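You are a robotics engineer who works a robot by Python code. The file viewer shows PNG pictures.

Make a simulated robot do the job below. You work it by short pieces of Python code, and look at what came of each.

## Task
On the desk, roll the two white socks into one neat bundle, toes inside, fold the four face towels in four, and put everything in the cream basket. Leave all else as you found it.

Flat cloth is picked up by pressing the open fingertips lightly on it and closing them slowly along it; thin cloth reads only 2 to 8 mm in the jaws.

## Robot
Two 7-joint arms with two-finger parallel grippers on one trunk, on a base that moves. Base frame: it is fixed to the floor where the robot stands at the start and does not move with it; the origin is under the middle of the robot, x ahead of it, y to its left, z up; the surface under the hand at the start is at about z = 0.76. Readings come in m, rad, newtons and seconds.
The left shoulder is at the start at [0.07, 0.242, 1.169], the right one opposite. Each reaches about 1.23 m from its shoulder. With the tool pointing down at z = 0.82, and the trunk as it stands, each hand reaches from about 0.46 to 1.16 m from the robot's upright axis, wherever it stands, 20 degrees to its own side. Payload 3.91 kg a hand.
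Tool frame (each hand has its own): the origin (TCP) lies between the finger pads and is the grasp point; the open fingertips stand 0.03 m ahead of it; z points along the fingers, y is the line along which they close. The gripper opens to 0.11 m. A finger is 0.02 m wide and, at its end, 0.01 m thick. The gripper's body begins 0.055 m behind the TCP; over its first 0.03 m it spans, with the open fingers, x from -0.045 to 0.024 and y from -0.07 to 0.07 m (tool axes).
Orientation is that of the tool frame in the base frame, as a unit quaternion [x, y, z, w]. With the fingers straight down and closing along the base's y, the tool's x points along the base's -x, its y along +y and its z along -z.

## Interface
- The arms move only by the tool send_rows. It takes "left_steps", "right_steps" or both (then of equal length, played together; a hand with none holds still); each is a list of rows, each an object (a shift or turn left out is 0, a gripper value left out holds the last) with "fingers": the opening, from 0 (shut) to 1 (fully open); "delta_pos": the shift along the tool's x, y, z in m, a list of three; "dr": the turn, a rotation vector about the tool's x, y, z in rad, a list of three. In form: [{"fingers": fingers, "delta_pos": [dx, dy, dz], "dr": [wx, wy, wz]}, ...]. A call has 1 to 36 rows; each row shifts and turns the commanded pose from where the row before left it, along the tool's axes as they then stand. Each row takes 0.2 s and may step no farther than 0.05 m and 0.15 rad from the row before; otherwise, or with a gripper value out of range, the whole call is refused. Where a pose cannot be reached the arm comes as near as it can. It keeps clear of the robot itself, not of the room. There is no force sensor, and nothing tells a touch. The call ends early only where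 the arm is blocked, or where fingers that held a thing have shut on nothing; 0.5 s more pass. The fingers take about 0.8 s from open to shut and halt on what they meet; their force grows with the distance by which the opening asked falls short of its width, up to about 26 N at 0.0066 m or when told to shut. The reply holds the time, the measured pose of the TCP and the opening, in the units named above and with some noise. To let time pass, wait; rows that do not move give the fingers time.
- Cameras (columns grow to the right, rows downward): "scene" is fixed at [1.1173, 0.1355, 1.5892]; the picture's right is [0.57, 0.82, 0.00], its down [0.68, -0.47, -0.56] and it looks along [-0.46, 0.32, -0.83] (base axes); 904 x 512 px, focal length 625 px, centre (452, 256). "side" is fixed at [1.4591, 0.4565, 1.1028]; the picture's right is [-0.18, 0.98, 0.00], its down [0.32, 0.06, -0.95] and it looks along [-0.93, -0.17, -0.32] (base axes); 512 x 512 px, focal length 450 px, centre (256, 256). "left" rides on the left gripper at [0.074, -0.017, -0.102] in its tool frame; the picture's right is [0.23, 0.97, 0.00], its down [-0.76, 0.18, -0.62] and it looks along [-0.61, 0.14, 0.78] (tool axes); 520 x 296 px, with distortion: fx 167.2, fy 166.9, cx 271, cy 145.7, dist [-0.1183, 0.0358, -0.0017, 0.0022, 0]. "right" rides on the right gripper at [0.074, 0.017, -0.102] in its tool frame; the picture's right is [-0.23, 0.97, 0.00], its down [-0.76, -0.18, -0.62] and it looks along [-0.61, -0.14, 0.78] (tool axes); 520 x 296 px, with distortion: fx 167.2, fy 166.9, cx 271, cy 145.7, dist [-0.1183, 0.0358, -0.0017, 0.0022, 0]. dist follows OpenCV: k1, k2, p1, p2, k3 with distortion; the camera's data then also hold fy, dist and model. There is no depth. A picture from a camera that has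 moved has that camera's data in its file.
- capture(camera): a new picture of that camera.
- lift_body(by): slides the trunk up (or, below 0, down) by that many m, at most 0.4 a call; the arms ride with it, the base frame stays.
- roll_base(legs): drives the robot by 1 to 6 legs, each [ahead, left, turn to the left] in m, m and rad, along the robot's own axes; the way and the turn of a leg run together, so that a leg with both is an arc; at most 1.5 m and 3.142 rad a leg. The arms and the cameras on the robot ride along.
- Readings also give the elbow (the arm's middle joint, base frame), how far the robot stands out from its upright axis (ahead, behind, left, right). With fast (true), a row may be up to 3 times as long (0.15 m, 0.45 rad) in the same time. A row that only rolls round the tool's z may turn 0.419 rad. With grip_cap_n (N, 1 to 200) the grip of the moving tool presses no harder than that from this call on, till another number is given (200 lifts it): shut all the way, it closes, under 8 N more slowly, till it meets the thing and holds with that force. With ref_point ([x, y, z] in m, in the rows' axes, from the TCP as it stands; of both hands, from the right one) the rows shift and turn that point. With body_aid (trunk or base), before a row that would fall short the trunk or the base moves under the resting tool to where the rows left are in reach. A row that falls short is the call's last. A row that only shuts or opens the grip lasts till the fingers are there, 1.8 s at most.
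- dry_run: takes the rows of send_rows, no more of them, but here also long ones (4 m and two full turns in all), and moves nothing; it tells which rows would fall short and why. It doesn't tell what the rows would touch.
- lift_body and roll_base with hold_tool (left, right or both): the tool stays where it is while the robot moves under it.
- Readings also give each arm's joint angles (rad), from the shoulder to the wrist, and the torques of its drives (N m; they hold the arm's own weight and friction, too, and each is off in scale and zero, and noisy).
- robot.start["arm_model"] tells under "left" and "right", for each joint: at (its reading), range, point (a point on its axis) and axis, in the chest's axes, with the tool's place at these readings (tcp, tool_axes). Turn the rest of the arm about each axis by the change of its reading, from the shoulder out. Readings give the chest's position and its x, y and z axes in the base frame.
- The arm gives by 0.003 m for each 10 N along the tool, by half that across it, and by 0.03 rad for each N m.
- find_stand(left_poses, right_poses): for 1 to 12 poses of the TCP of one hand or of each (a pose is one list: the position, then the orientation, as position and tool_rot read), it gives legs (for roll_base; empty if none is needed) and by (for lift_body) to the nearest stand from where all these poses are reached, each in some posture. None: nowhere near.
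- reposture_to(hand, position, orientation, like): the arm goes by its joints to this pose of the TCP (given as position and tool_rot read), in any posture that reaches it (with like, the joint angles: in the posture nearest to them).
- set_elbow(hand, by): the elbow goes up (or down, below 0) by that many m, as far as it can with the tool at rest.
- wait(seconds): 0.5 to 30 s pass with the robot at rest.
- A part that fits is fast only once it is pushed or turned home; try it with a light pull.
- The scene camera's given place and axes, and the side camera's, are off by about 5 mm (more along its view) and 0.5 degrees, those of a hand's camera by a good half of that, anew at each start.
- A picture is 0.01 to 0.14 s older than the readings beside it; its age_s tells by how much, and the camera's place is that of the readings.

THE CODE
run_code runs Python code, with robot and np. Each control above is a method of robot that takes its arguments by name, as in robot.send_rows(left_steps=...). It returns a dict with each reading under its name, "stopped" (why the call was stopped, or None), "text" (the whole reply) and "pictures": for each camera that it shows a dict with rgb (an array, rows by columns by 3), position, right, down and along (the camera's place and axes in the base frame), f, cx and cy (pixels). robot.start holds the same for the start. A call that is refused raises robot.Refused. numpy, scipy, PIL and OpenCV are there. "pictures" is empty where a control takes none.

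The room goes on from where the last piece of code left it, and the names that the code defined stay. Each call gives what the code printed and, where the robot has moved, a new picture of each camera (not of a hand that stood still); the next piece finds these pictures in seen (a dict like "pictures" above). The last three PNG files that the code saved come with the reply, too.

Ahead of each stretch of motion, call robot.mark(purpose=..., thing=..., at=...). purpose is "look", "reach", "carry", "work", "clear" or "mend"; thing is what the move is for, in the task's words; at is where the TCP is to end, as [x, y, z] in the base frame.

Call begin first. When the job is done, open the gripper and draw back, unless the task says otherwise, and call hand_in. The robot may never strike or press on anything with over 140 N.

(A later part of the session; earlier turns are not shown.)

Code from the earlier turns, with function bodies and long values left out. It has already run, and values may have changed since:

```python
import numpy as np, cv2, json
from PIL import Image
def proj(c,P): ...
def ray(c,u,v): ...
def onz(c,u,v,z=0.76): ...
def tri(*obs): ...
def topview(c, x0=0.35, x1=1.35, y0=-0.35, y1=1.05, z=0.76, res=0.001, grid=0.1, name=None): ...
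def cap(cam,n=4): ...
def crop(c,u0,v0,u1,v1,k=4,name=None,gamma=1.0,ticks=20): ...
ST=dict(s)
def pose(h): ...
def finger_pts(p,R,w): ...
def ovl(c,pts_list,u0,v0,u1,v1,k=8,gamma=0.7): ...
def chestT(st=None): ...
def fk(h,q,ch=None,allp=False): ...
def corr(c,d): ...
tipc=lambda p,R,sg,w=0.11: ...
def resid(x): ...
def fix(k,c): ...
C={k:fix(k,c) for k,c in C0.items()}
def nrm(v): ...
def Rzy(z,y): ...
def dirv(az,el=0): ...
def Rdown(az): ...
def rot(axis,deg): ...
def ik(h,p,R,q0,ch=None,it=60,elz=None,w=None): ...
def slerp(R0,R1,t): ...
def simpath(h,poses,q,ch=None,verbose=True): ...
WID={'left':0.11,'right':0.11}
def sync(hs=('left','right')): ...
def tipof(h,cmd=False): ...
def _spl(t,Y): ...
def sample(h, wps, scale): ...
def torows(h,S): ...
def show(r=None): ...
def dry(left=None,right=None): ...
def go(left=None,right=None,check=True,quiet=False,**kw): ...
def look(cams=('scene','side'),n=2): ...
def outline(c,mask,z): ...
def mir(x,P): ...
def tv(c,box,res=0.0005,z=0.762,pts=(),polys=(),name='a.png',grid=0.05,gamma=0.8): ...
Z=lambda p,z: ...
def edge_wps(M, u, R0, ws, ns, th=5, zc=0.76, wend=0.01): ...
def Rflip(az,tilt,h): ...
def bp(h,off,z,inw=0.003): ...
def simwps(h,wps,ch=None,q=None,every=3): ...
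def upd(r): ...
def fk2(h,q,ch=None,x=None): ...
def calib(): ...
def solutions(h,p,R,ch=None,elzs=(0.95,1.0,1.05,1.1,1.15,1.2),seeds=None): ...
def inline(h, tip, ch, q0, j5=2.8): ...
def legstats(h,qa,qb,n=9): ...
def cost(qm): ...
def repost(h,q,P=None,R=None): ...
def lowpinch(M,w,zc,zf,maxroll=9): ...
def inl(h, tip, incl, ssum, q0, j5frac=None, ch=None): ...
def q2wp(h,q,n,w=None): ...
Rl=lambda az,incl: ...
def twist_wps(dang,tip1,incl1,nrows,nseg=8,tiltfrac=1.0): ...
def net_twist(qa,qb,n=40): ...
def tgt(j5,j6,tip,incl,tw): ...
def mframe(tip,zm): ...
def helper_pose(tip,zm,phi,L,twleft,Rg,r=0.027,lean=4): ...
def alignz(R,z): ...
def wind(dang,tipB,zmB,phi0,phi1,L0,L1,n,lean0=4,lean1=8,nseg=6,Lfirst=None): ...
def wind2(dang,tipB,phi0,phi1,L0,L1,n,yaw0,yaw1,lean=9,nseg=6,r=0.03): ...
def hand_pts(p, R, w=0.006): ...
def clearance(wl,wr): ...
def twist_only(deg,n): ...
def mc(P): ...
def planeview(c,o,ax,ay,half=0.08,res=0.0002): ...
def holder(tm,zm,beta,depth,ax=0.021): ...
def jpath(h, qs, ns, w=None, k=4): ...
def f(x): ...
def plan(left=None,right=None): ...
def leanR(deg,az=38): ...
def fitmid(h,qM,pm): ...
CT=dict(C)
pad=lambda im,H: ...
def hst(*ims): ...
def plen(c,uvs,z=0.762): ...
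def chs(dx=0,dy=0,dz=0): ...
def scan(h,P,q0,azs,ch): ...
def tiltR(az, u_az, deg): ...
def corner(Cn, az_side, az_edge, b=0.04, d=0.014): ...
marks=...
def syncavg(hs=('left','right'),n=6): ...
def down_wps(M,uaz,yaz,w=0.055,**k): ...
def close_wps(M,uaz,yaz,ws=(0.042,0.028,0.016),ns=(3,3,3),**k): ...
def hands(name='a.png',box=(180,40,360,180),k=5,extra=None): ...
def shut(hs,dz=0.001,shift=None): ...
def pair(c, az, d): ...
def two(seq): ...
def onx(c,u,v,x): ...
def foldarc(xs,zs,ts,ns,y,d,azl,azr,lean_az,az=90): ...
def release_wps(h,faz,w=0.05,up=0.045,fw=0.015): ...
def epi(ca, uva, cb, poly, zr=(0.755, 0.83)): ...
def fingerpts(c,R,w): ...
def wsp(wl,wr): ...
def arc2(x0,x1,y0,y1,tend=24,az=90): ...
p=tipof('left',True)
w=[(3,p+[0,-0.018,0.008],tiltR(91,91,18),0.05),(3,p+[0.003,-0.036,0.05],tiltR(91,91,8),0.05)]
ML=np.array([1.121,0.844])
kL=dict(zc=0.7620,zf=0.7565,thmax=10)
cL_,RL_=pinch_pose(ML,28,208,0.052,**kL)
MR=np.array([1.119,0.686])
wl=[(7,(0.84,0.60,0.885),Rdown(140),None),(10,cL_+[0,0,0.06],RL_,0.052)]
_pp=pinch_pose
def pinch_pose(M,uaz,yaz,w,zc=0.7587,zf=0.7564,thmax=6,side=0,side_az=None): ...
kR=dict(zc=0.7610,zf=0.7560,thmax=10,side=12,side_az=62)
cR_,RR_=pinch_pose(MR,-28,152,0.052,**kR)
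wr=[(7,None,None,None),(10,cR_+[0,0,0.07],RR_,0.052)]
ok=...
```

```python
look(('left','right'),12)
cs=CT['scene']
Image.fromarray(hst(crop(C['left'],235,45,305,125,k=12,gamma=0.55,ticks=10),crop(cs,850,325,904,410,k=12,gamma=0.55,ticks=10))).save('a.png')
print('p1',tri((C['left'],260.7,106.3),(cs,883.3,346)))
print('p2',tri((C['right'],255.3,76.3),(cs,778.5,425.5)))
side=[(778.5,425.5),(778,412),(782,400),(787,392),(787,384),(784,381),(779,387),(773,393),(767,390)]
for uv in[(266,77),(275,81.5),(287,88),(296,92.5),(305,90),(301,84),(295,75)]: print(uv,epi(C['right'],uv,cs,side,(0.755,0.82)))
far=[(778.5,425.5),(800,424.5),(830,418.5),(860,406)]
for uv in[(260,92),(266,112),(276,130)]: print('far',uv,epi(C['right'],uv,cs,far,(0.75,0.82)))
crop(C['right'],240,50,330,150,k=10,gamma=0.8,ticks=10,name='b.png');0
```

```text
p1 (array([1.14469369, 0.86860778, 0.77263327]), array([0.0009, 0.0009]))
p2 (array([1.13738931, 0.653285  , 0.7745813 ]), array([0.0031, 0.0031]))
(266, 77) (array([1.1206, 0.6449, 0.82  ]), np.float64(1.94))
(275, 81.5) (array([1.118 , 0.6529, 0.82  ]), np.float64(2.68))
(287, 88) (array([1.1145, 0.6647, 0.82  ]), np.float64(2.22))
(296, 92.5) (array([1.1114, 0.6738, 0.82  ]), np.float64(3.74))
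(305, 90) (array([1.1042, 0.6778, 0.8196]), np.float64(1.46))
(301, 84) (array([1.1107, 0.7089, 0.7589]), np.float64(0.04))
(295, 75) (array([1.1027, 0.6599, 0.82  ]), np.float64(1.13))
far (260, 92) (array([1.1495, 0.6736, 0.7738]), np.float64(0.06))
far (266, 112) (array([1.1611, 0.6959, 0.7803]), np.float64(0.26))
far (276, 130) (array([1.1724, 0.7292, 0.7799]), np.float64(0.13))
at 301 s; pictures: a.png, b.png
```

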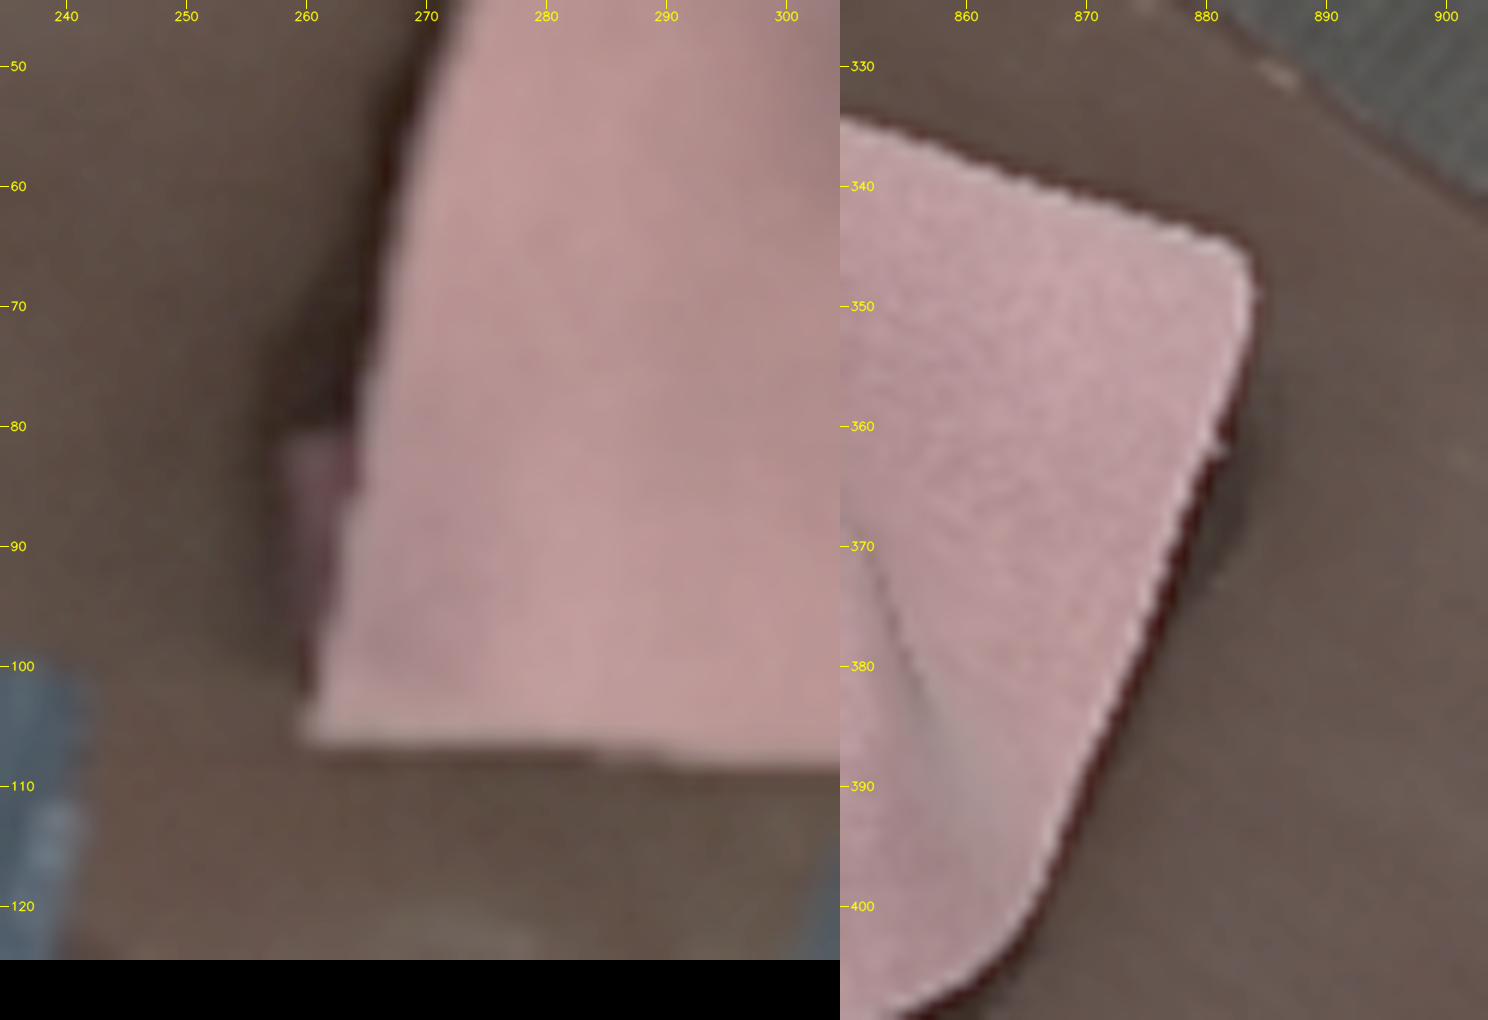

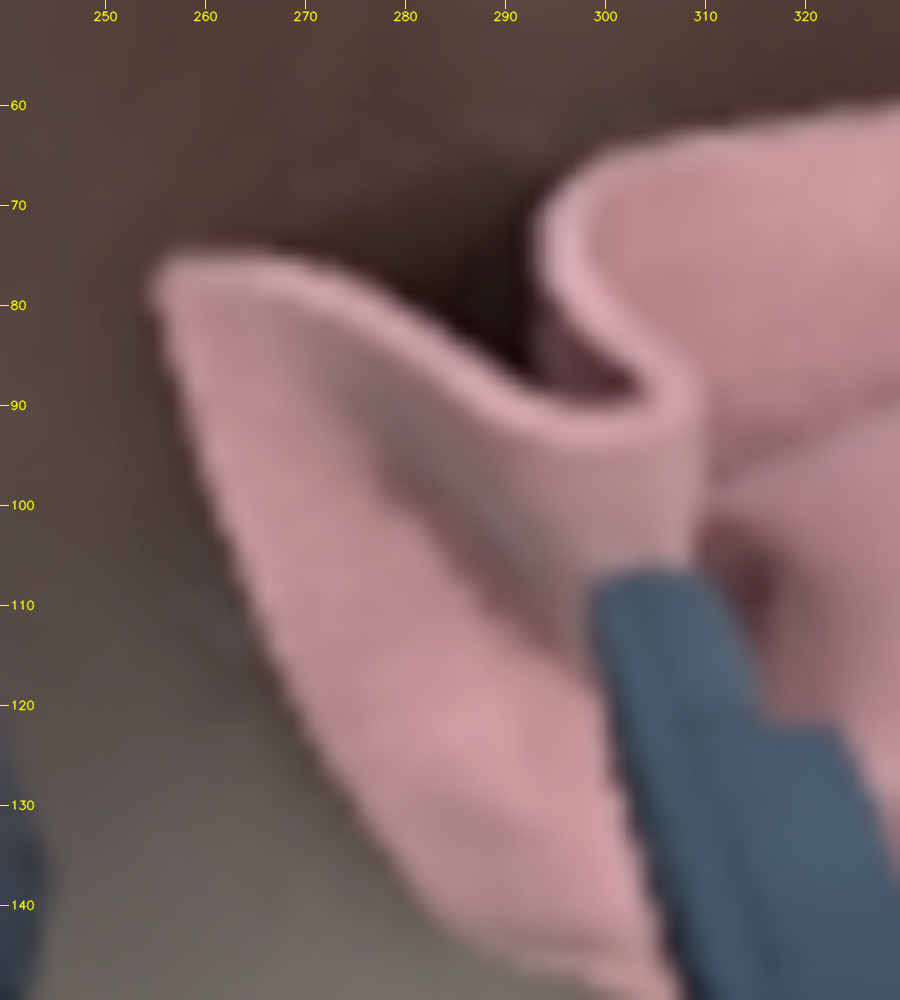

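```python
sync()
ML=corner((1.1445,0.870),216,-60,b=0.037,d=0.016);kL=dict(zc=0.7670,zf=0.7570,thmax=13)
MR=np.array([1.1255,0.6875]);kR=dict(zc=0.7612,zf=0.7565,thmax=10,side=12,side_az=60)
cL_,RL_=pinch_pose(ML,33,213,0.056,**kL);cR_,RR_=pinch_pose(MR,-30,150,0.054,**kR);print(ML)
wl=[(3,cL_+[0,0,0.014],RL_,0.056),(4,cL_,RL_,0.056)]
wr=[(3,cR_+[0,0,0.028],RR_,0.054),(4,cR_,RR_,0.054)]
print(clearance(wl,wr))
go(wl,wr)
look(('left','right'),3);Image.fromarray(hst(*[crop(C[h],180,40,360,180,k=5,gamma=0.7,ticks=0) for h in('left','right')])).save('a.png')
```

```text
[1.12256637 0.83439554]
[0.075 0.077 0.078 0.078 0.079 0.08  0.08 ]
dry 7 rows: every row is in reach
left tip [1.1458 0.8491 0.7649] err mm [-0.3 -0.6  2.2] rad 0.007 w 0.056 q [ 1.14  0.2  -1.26  0.48 -1.85  1.39 -0.76] elb [0.69 0.95 1.15] tq [55.4  0.2  5.8  4.4 -0.1  0.1  0.4]
right tip [1.149  0.6751 0.7641] err mm [0.2 1.  3.6] rad 0.005 w 0.0545 q [ 1.21  0.03 -1.65  0.53  1.64 -1.07 -0.57] elb [0.71 0.41 1.17] tq [51.5  0.2  2.6 -0.1  0.1  0.1  0. ]
at 303 s; pictures: scene, right, left, side, a.png
```

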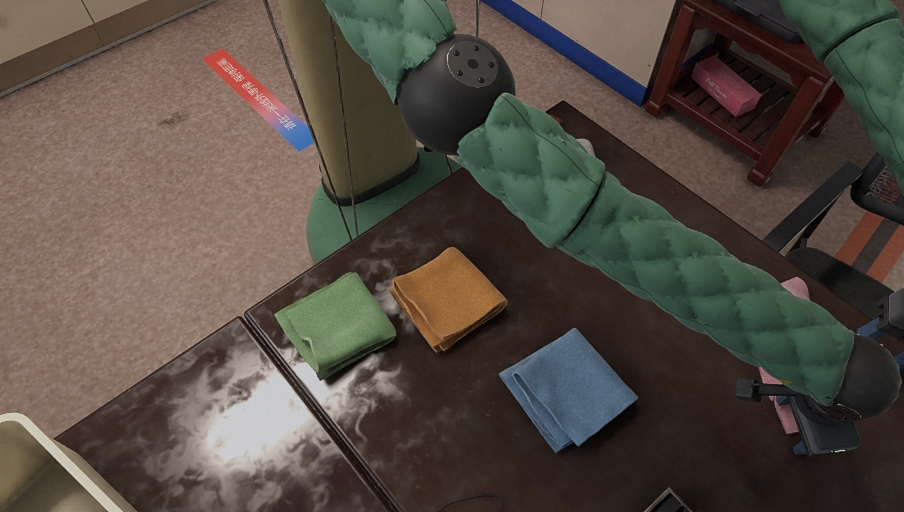

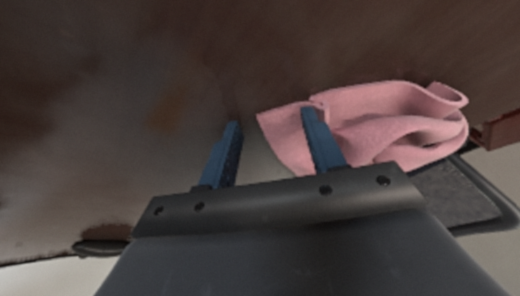

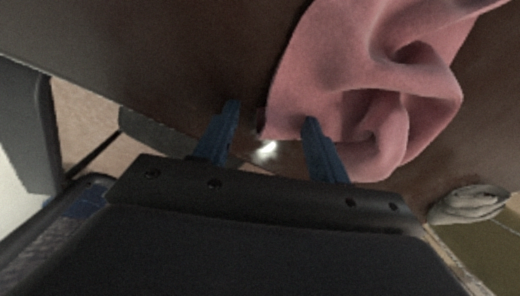

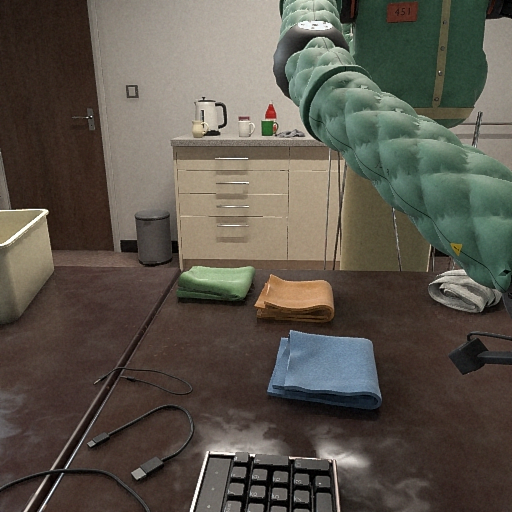

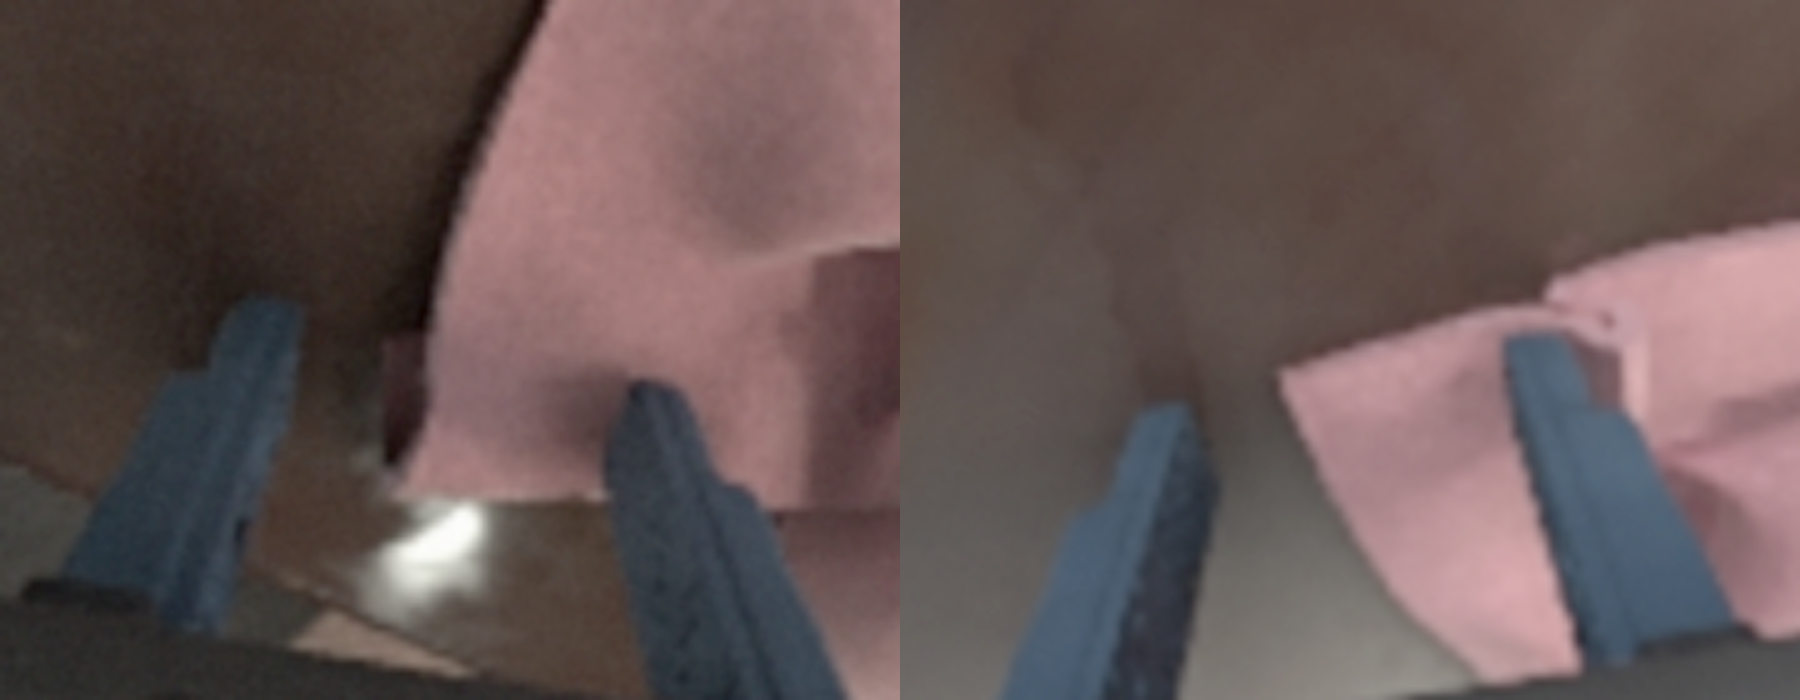

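```python
kL=dict(zc=0.7675,zf=0.7560,thmax=15);kR=dict(zc=0.7620,zf=0.7550,thmax=12,side=12,side_az=60)
wl=close_wps(ML,33,213,ws=(0.051,0.040,0.029,0.019),ns=(2,3,3,3),**kL)
wr=close_wps(MR,-30,150,ws=(0.050,0.039,0.028,0.017),ns=(2,3,3,3),**kR)
try: go(wl,wr)
except RuntimeError as e: print(e)
look(('left','right'),2);a=hst(*[crop(C[h],180,40,360,180,k=4,gamma=0.8,ticks=0) for h in('left','right')])
if max(ST['left_grip_width'],ST['right_grip_width'])<0.023:
    shut(('left','right'),dz=0.0,shift={'left':-0.004*dirv(33),'right':-0.004*dirv(-30)})
look(('left','right'),2);b=hst(*[crop(C[h],180,40,360,180,k=4,gamma=0.8,ticks=0) for h in('left','right')])
Image.fromarray(np.vstack([a,b])).save('a.png')
```

```text
dry 11 rows: every row is in reach
left tip [1.1314 0.8408 0.7654] err mm [-0.   0.5  0.7] rad 0.041 w 0.0185 q [ 1.13  0.21 -1.24  0.49 -1.82  1.44 -0.77] elb [0.69 0.95 1.14] tq [55.8  0.3  7.9  4.9  0.1  0.2  0.3]
right tip [1.1357 0.681  0.7647] err mm [ 2.4 -2.   3.3] rad 0.019 w 0.0162 q [ 1.19  0.   -1.58  0.47  1.7  -1.15 -0.64] elb [0.71 0.43 1.16] tq [44.  -9.1  1.8  4.5  2.  -0.5 -0. ]
left tip [1.1271 0.8391 0.7674] err mm [-1.   1.   2.7] rad 0.041 w 0.0097 q [ 1.12  0.23 -1.24  0.53 -1.82  1.44 -0.75] elb [0.69 0.96 1.14] tq [51.7  2.7  7.4  3.1 -0.1 -0.5  0.4]
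right tip [1.1289 0.6855 0.7638] err mm [-0.7  0.3  2.3] rad 0.008 w 0.0041 q [ 1.19  0.01 -1.58  0.49  1.7  -1.15 -0.62] elb [0.71 0.42 1.16] tq [50.5 -2.9  2.4  2.4  0.8  0.3  0.1]
at 307 s; pictures: scene, right, left, side, a.png
```

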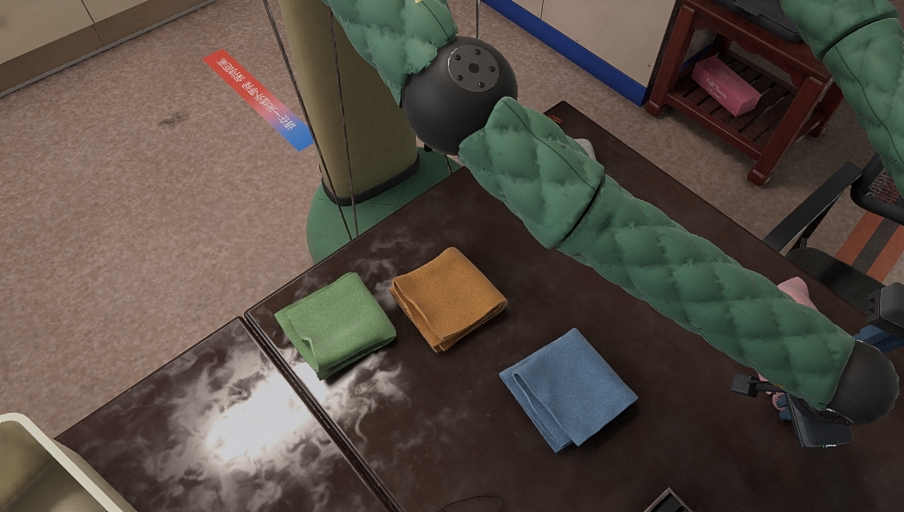

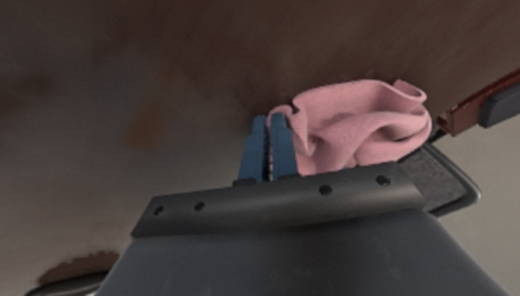

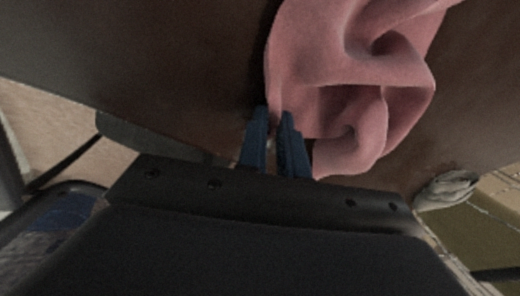

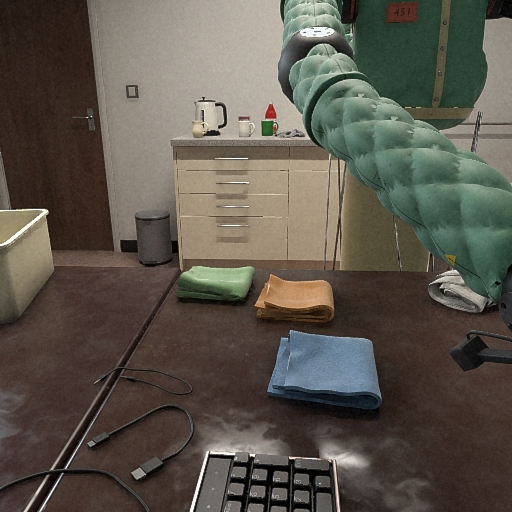

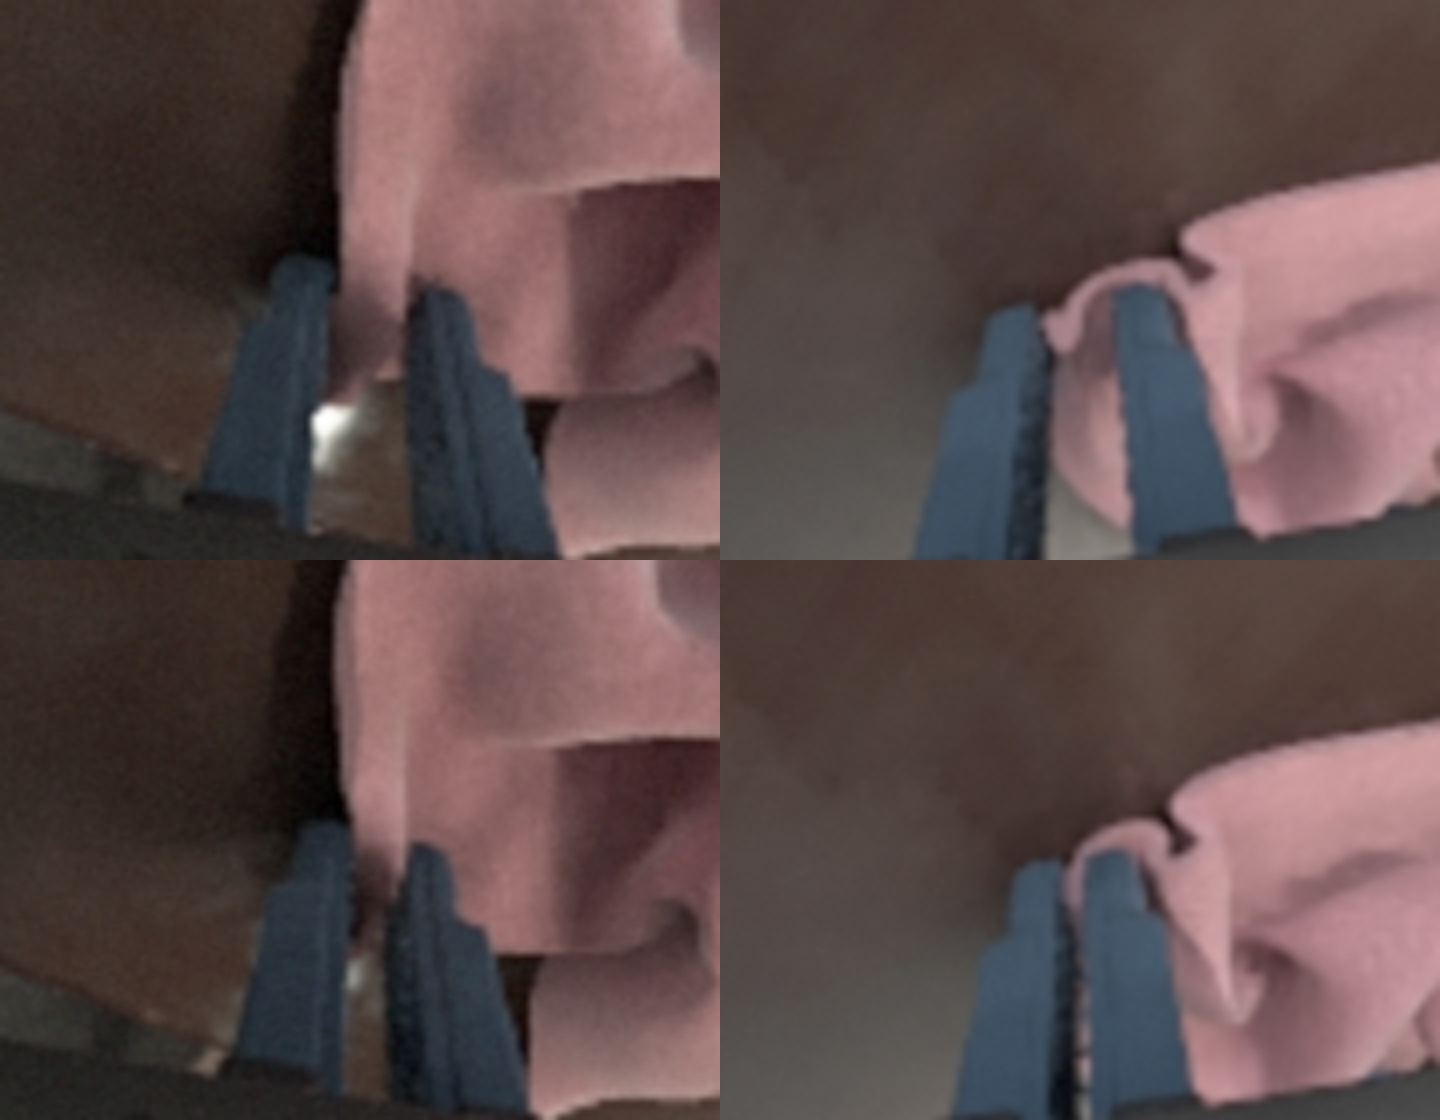

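```python
wl=[(2,(1.12,0.84,0.80),None,None),(4,(1.06,0.835,0.90),Rdown(198),None),(4,(0.95,0.815,0.99),Rdown(184),None),(6,(0.775,0.79,1.005),Rdown(180),None)]
wr=[(2,(1.122,0.68,0.80),None,None),(4,(1.06,0.65,0.90),tiltR(168,60,5),None),(4,(0.95,0.62,0.99),Rdown(178),None),(6,(0.775,0.592,1.005),Rdown(180),None)]
print(clearance(wl,wr));simwps('left',wl,every=8);simwps('right',wr,every=8)
robot.mark(purpose='work',thing='pink face towel',at=[0.775,0.79,1.035])
go(wl,wr)
look(('left','right','side','scene'),2)
crop(C['scene'],540,40,860,330,k=4,gamma=0.8,name='a.png');0
```

```text
[0.076 0.079 0.076 0.065 0.054 0.047 0.046 0.045 0.043 0.043 0.044 0.045
 0.045 0.045 0.046 0.046]
left 7 [1.01 0.83 0.98] [ 1.17  0.62 -1.29  1.49 -1.9   1.58 -0.6 ] err 0.000 elb [0.64 1.16 1.18]
left 15 [0.77 0.79 1.03] [ 1.11  0.82 -1.29  2.11 -1.88  1.67 -0.35] err 0.000 elb [0.57 1.25 1.19]
right 7 [1.01 0.63 0.98] [ 1.46  0.38 -1.74  1.41  1.5  -1.31 -0.42] err 0.000 elb [0.73 0.22 1.29]
right 15 [0.77 0.59 1.03] [ 1.53  0.61 -1.78  2.05  1.42 -1.38 -0.11] err 0.000 elb [0.69 0.11 1.33]
dry 17 rows: every row is in reach
left tip [0.7669 0.7837 0.9914] err mm [ -9.2  -7.  -13.6] rad 0.044 w 0.008 q [ 1.08  0.8  -1.3   2.13 -1.95  1.68 -0.32] elb [0.56 1.24 1.18] tq [36.7  7.8 17.2  4.2 -0.1  0.2  0.3]
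right tip [0.7719 0.5909 1.0023] err mm [-3.4 -1.1 -2.7] rad 0.011 w 0.0039 q [ 1.57  0.61 -1.84  2.05  1.42 -1.33 -0.09] elb [0.67 0.11 1.35] tq [43.6  3.9 11.4 -0.2  0.4  0.  -0.2]
at 312 s; pictures: scene, right, left, side, a.png
```

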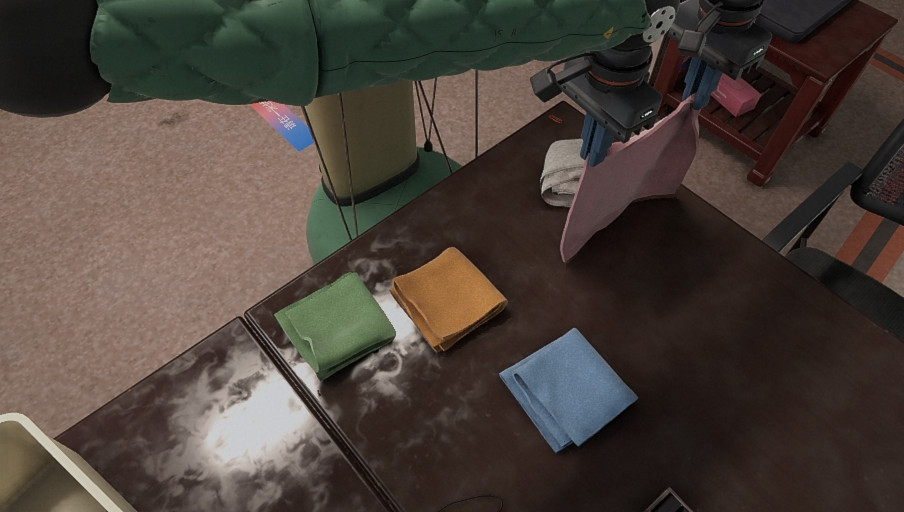

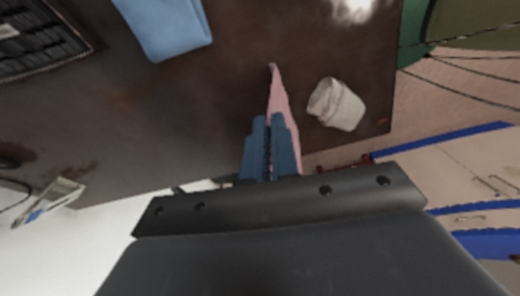

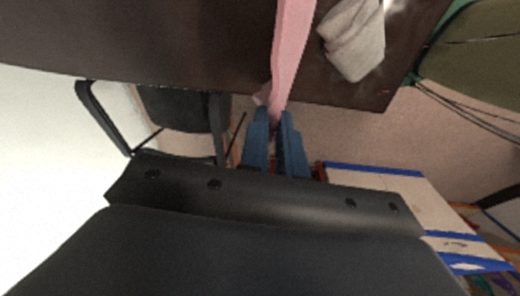

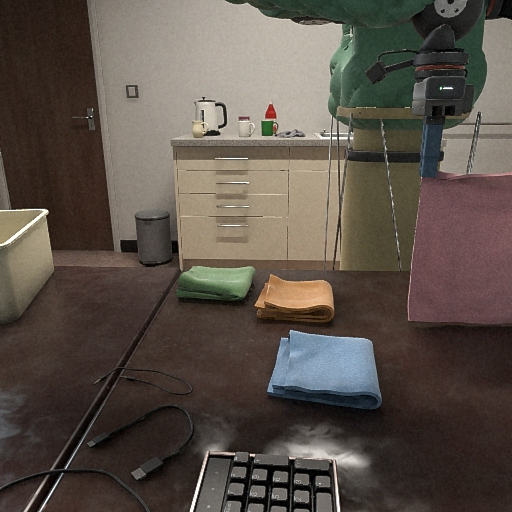

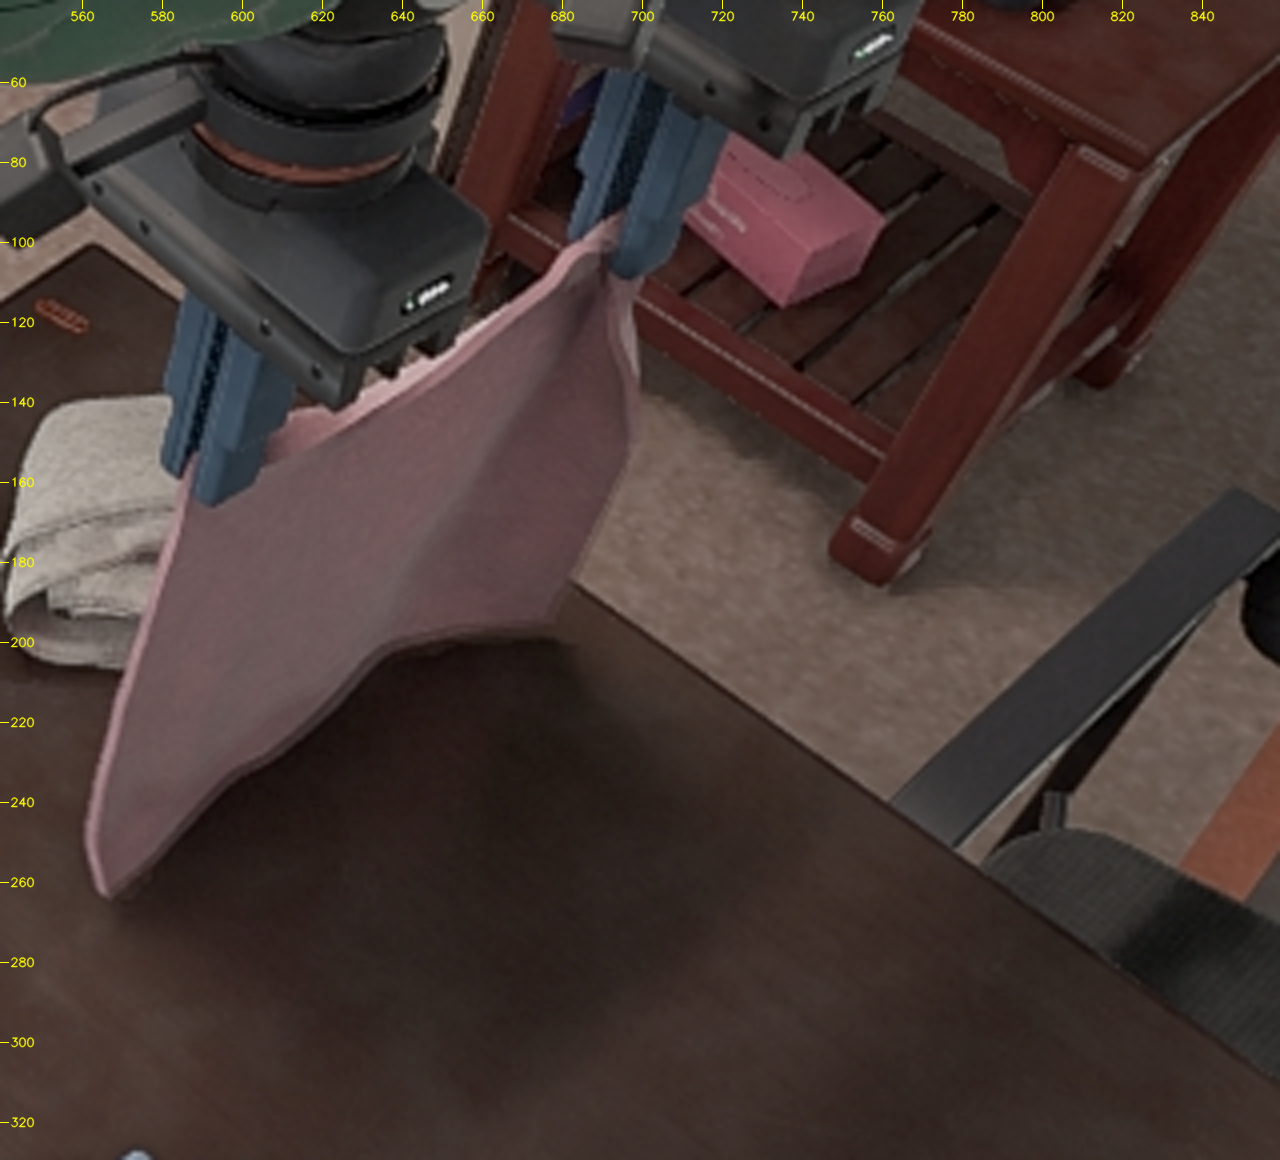

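```python
sync()
print(tri((C['side'],408.5,319.5),(C['scene'],566,263)),onz(C['scene'],677,195,0.765),tri((C['scene'],677,195),(C['left'],252,96)))
crop(C['side'],390,150,512,340,k=5,gamma=0.7,name='b.png')
seq=[(2,0.795,0.982),(3,0.855,0.925),(3,0.915,0.868),(3,0.962,0.832)]
wl=[(n,(x,0.786,z-0.004),Rdown(180),None) for n,x,z in seq];wr=[(n,(x,0.588,z),Rdown(180),None) for n,x,z in seq]
go(wl,wr)
look(('left','right','side','scene'),3)
Image.fromarray(hst(tv(C['left'],(0.72,1.02,0.53,0.89),name=None),tv(C['scene'],(0.72,1.02,0.53,0.89),name=None),tv(C['right'],(0.72,1.02,0.53,0.79),name=None))).save('a.png')
```

```text
(array([0.77718428, 0.58638369, 0.77211361]), array([0.0002, 0.0002])) [0.77491445 0.83591221 0.765     ] (array([0.78814631, 0.84480644, 0.77623812]), array([0.0183, 0.0183]))
dry 11 rows: every row is in reach
left tip [0.9626 0.7854 0.8277] err mm [ 0.7 -0.6 -0.3] rad 0.003 w 0.0078 q [ 1.04  0.58 -1.35  1.5  -2.01  1.45 -0.69] elb [0.61 1.14 1.13] tq [47.   8.7 16.3  4.5 -0.2  0.3  0.2]
right tip [0.9625 0.5884 0.8311] err mm [ 0.5  0.4 -0.9] rad 0.003 w 0.0039 q [ 1.39  0.43 -1.87  1.45  1.43 -1.17 -0.48] elb [0.7  0.2  1.26] tq [50.   6.2 11.8 -0.3  0.  -0.2 -0.1]
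at 317 s; pictures: scene, right, left, side, b.png, a.png
```

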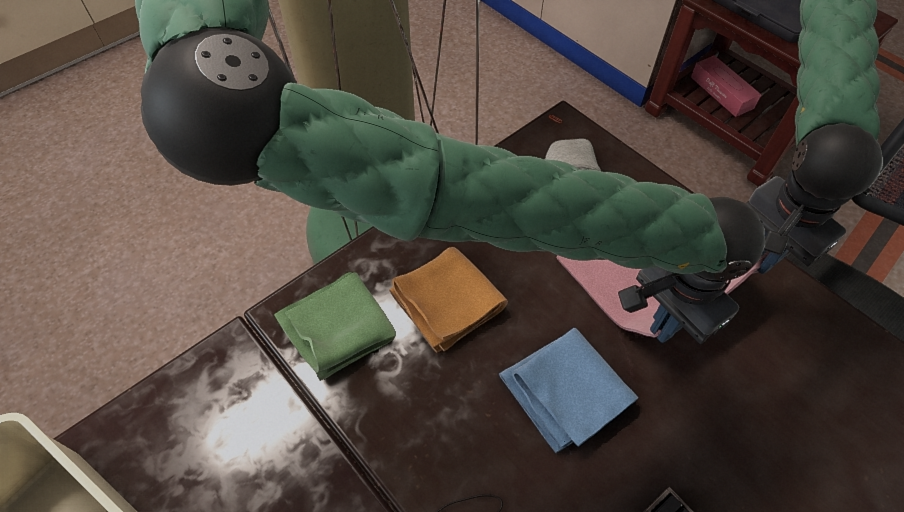

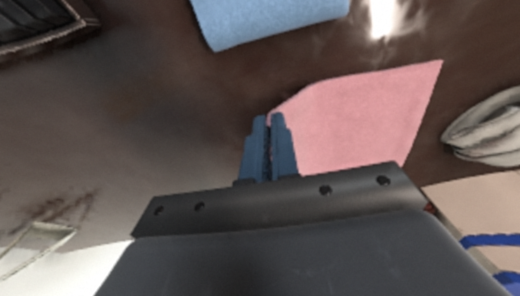

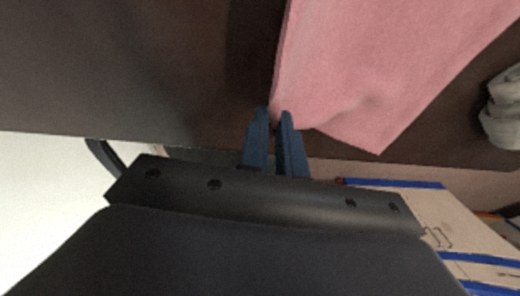

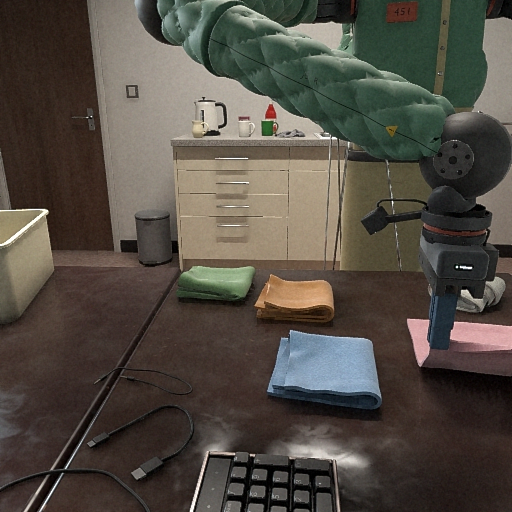

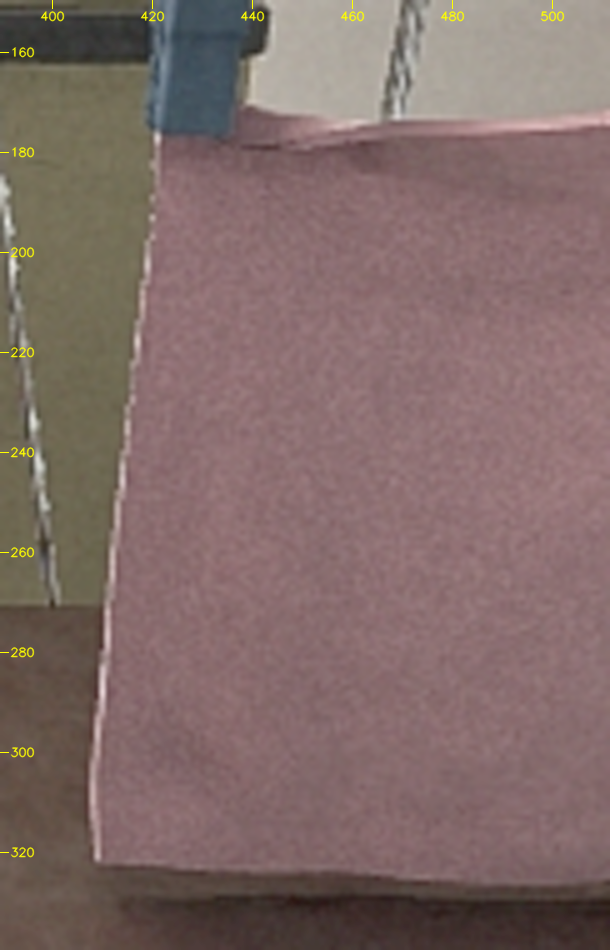

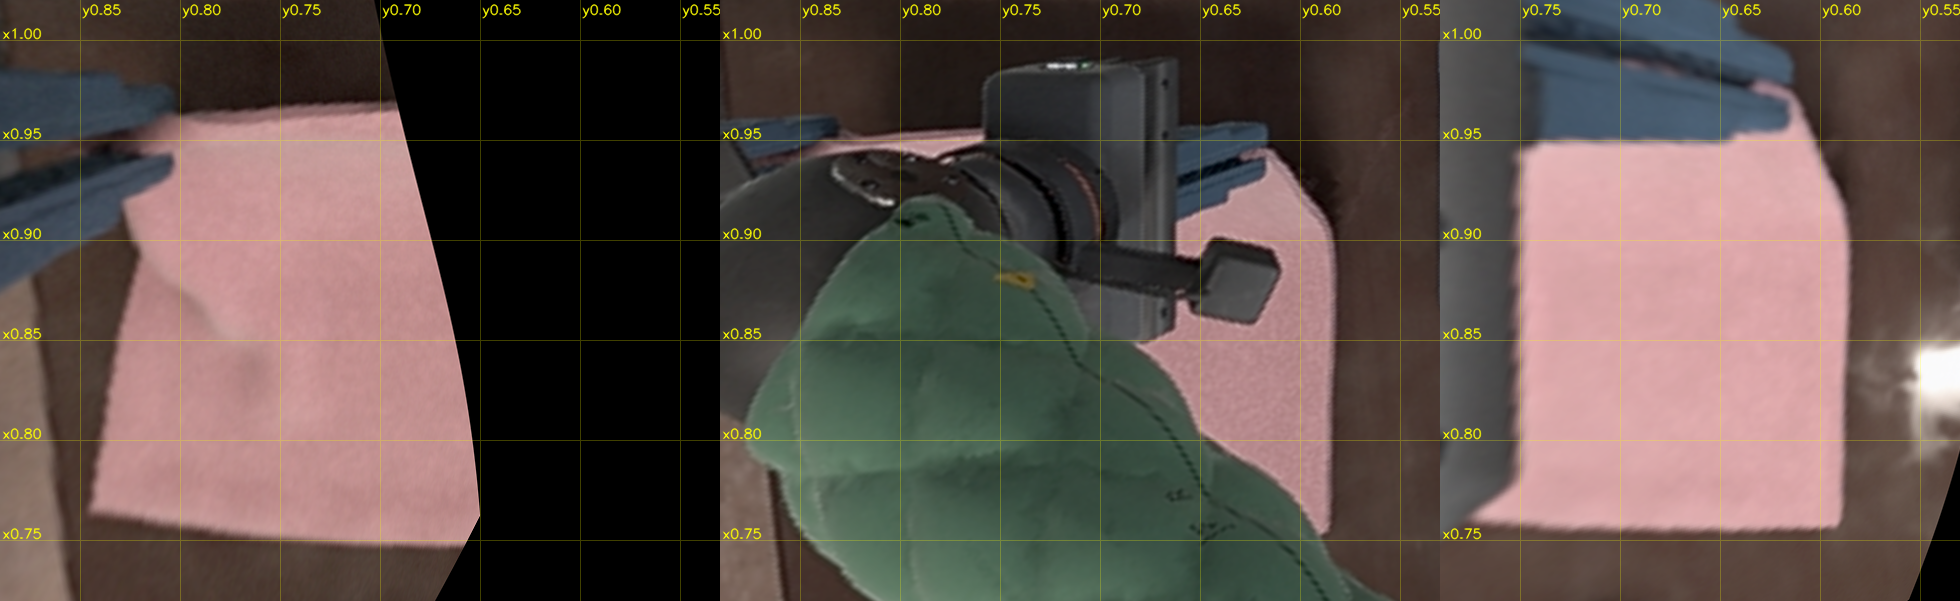

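```python
look(('left','scene'),8)
crop(C['left'],240,40,440,170,k=8,gamma=0.9,name='a.png',ticks=10)
crop(C['scene'],700,220,820,330,k=8,gamma=0.8,name='b.png',ticks=10);0
```

```text
at 317 s; pictures: a.png, b.png
```

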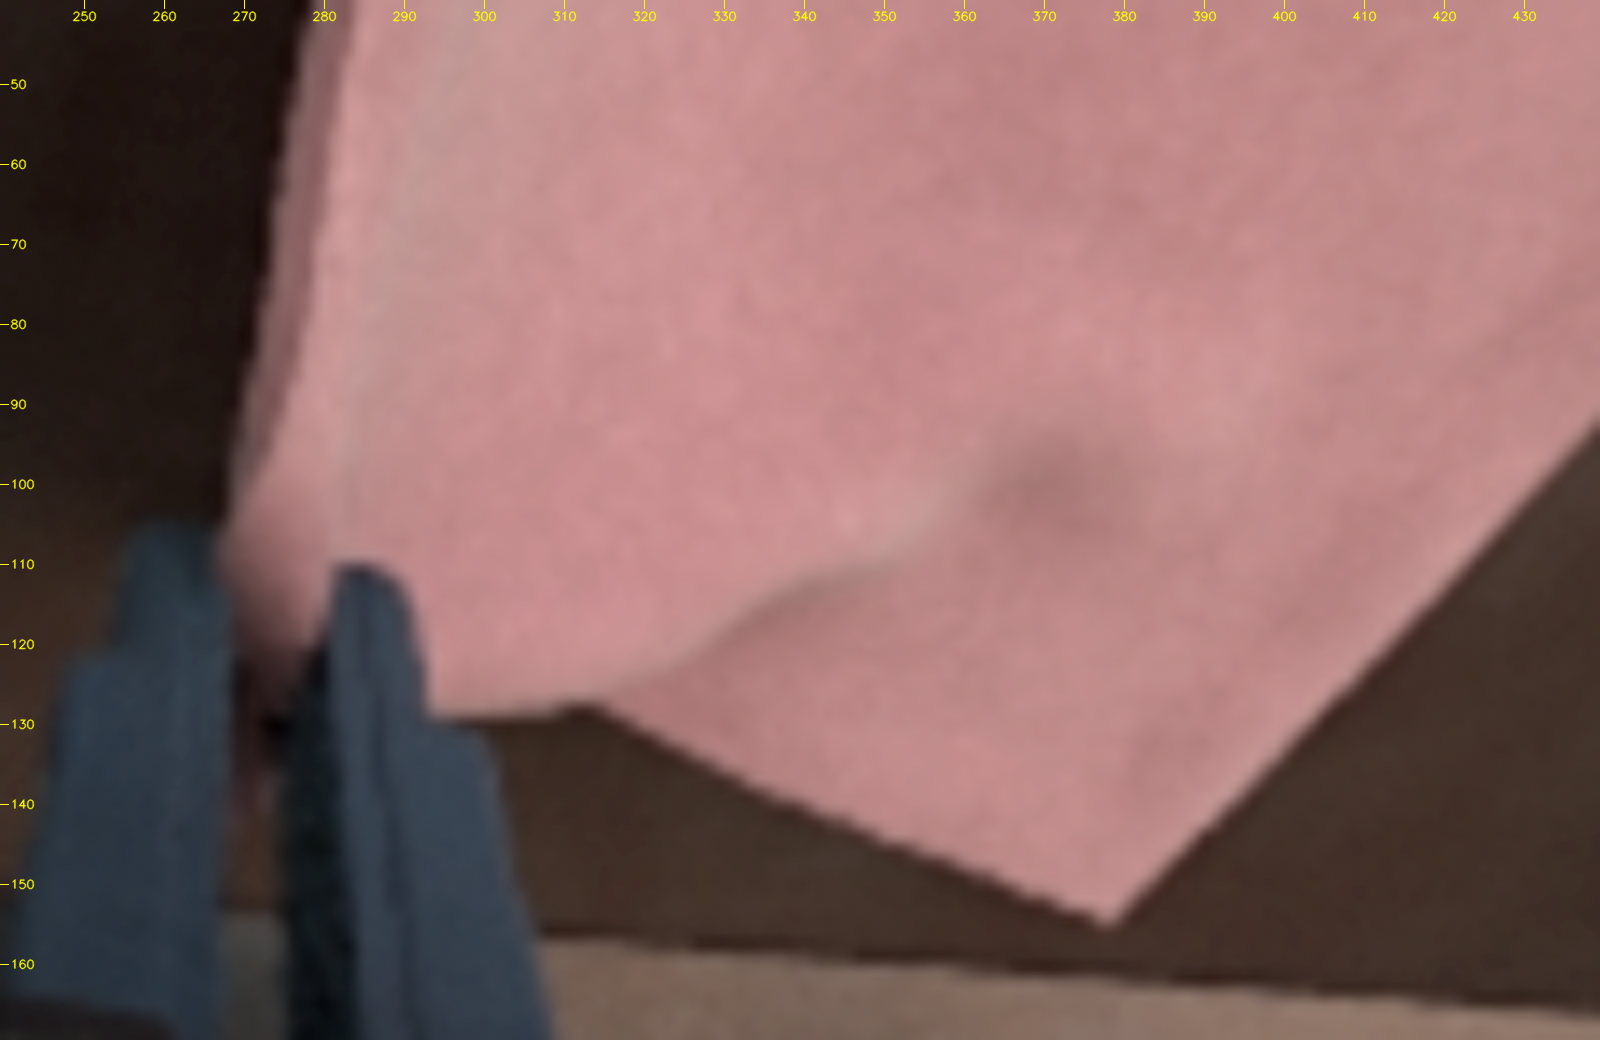

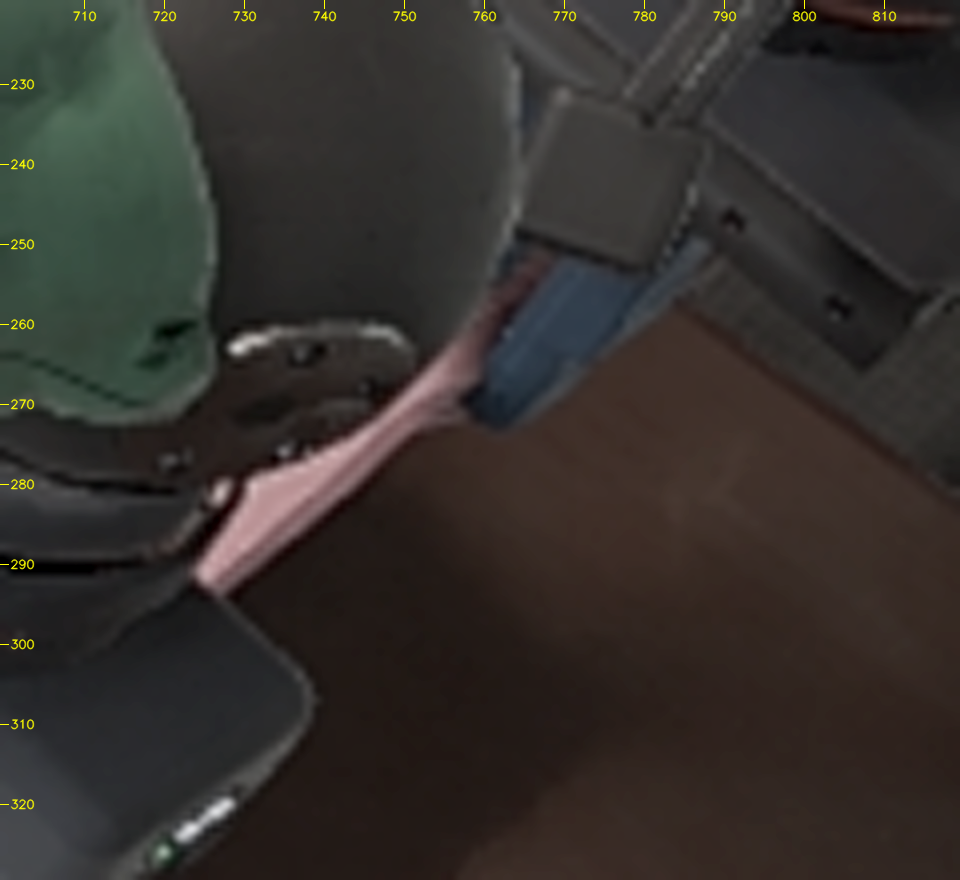

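```python
xs=[0.93,0.885,0.835,0.80,0.786];zs=[0.858,0.868,0.838,0.80,0.777];ts=[3,9,16,22,24]
wl=[(2,(x+0.013*min(1,(i+1)/3),0.792,z-0.003*(i<3)),tiltR(180,0,t),None) for i,(x,z,t) in enumerate(zip(xs,zs,ts))]
wr=[(2,(x,0.593,z),tiltR(180,0,t),None) for x,z,t in zip(xs,zs,ts)]
ql,el=simwps('left',wl,every=10);qr,er=simwps('right',wr,every=10)
robot.mark(purpose='work',thing='pink face towel',at=[0.787,0.792,0.804])
go(wl,wr)
look(('left','right','side','scene'),3)
Image.fromarray(hst(tv(C['left'],(0.70,0.95,0.62,0.89),z=0.765,name=None),tv(C['scene'],(0.70,0.95,0.55,0.89),z=0.765,name=None),tv(C['right'],(0.70,0.95,0.55,0.79),z=0.765,name=None))).save('a.png')
crop(C['scene'],540,160,780,340,k=5,gamma=0.8,name='b.png');0
```

```text
left 9 [0.79 0.79 0.8 ] [ 0.83  0.8  -1.45  1.99 -2.64  1.27 -0.26] err 0.000 elb [0.51 1.24 1.09]
right 9 [0.77 0.59 0.8 ] [ 1.3   0.52 -2.05  1.96  0.62 -1.18  0.23] err 0.000 elb [0.69 0.15 1.21]
dry 10 rows: every row is in reach
left tip [0.7992 0.7915 0.7784] err mm [ 0.4 -0.4  1.5] rad 0.009 w 0.008 q [ 0.82  0.8  -1.44  1.99 -2.62  1.27 -0.28] elb [0.5  1.24 1.09] tq [30.8 13.4 13.   5.9 -0.3  0.3  0.3]
right tip [0.7854 0.5938 0.7762] err mm [-0.5  0.7 -0.7] rad 0.006 w 0.0038 q [ 1.29  0.53 -2.03  1.95  0.62 -1.18  0.21] elb [0.67 0.15 1.21] tq [40.8  6.8  9.4  5.6  0.1 -0.1  0. ]
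at 319 s; pictures: scene, right, left, side, a.png, b.png
```

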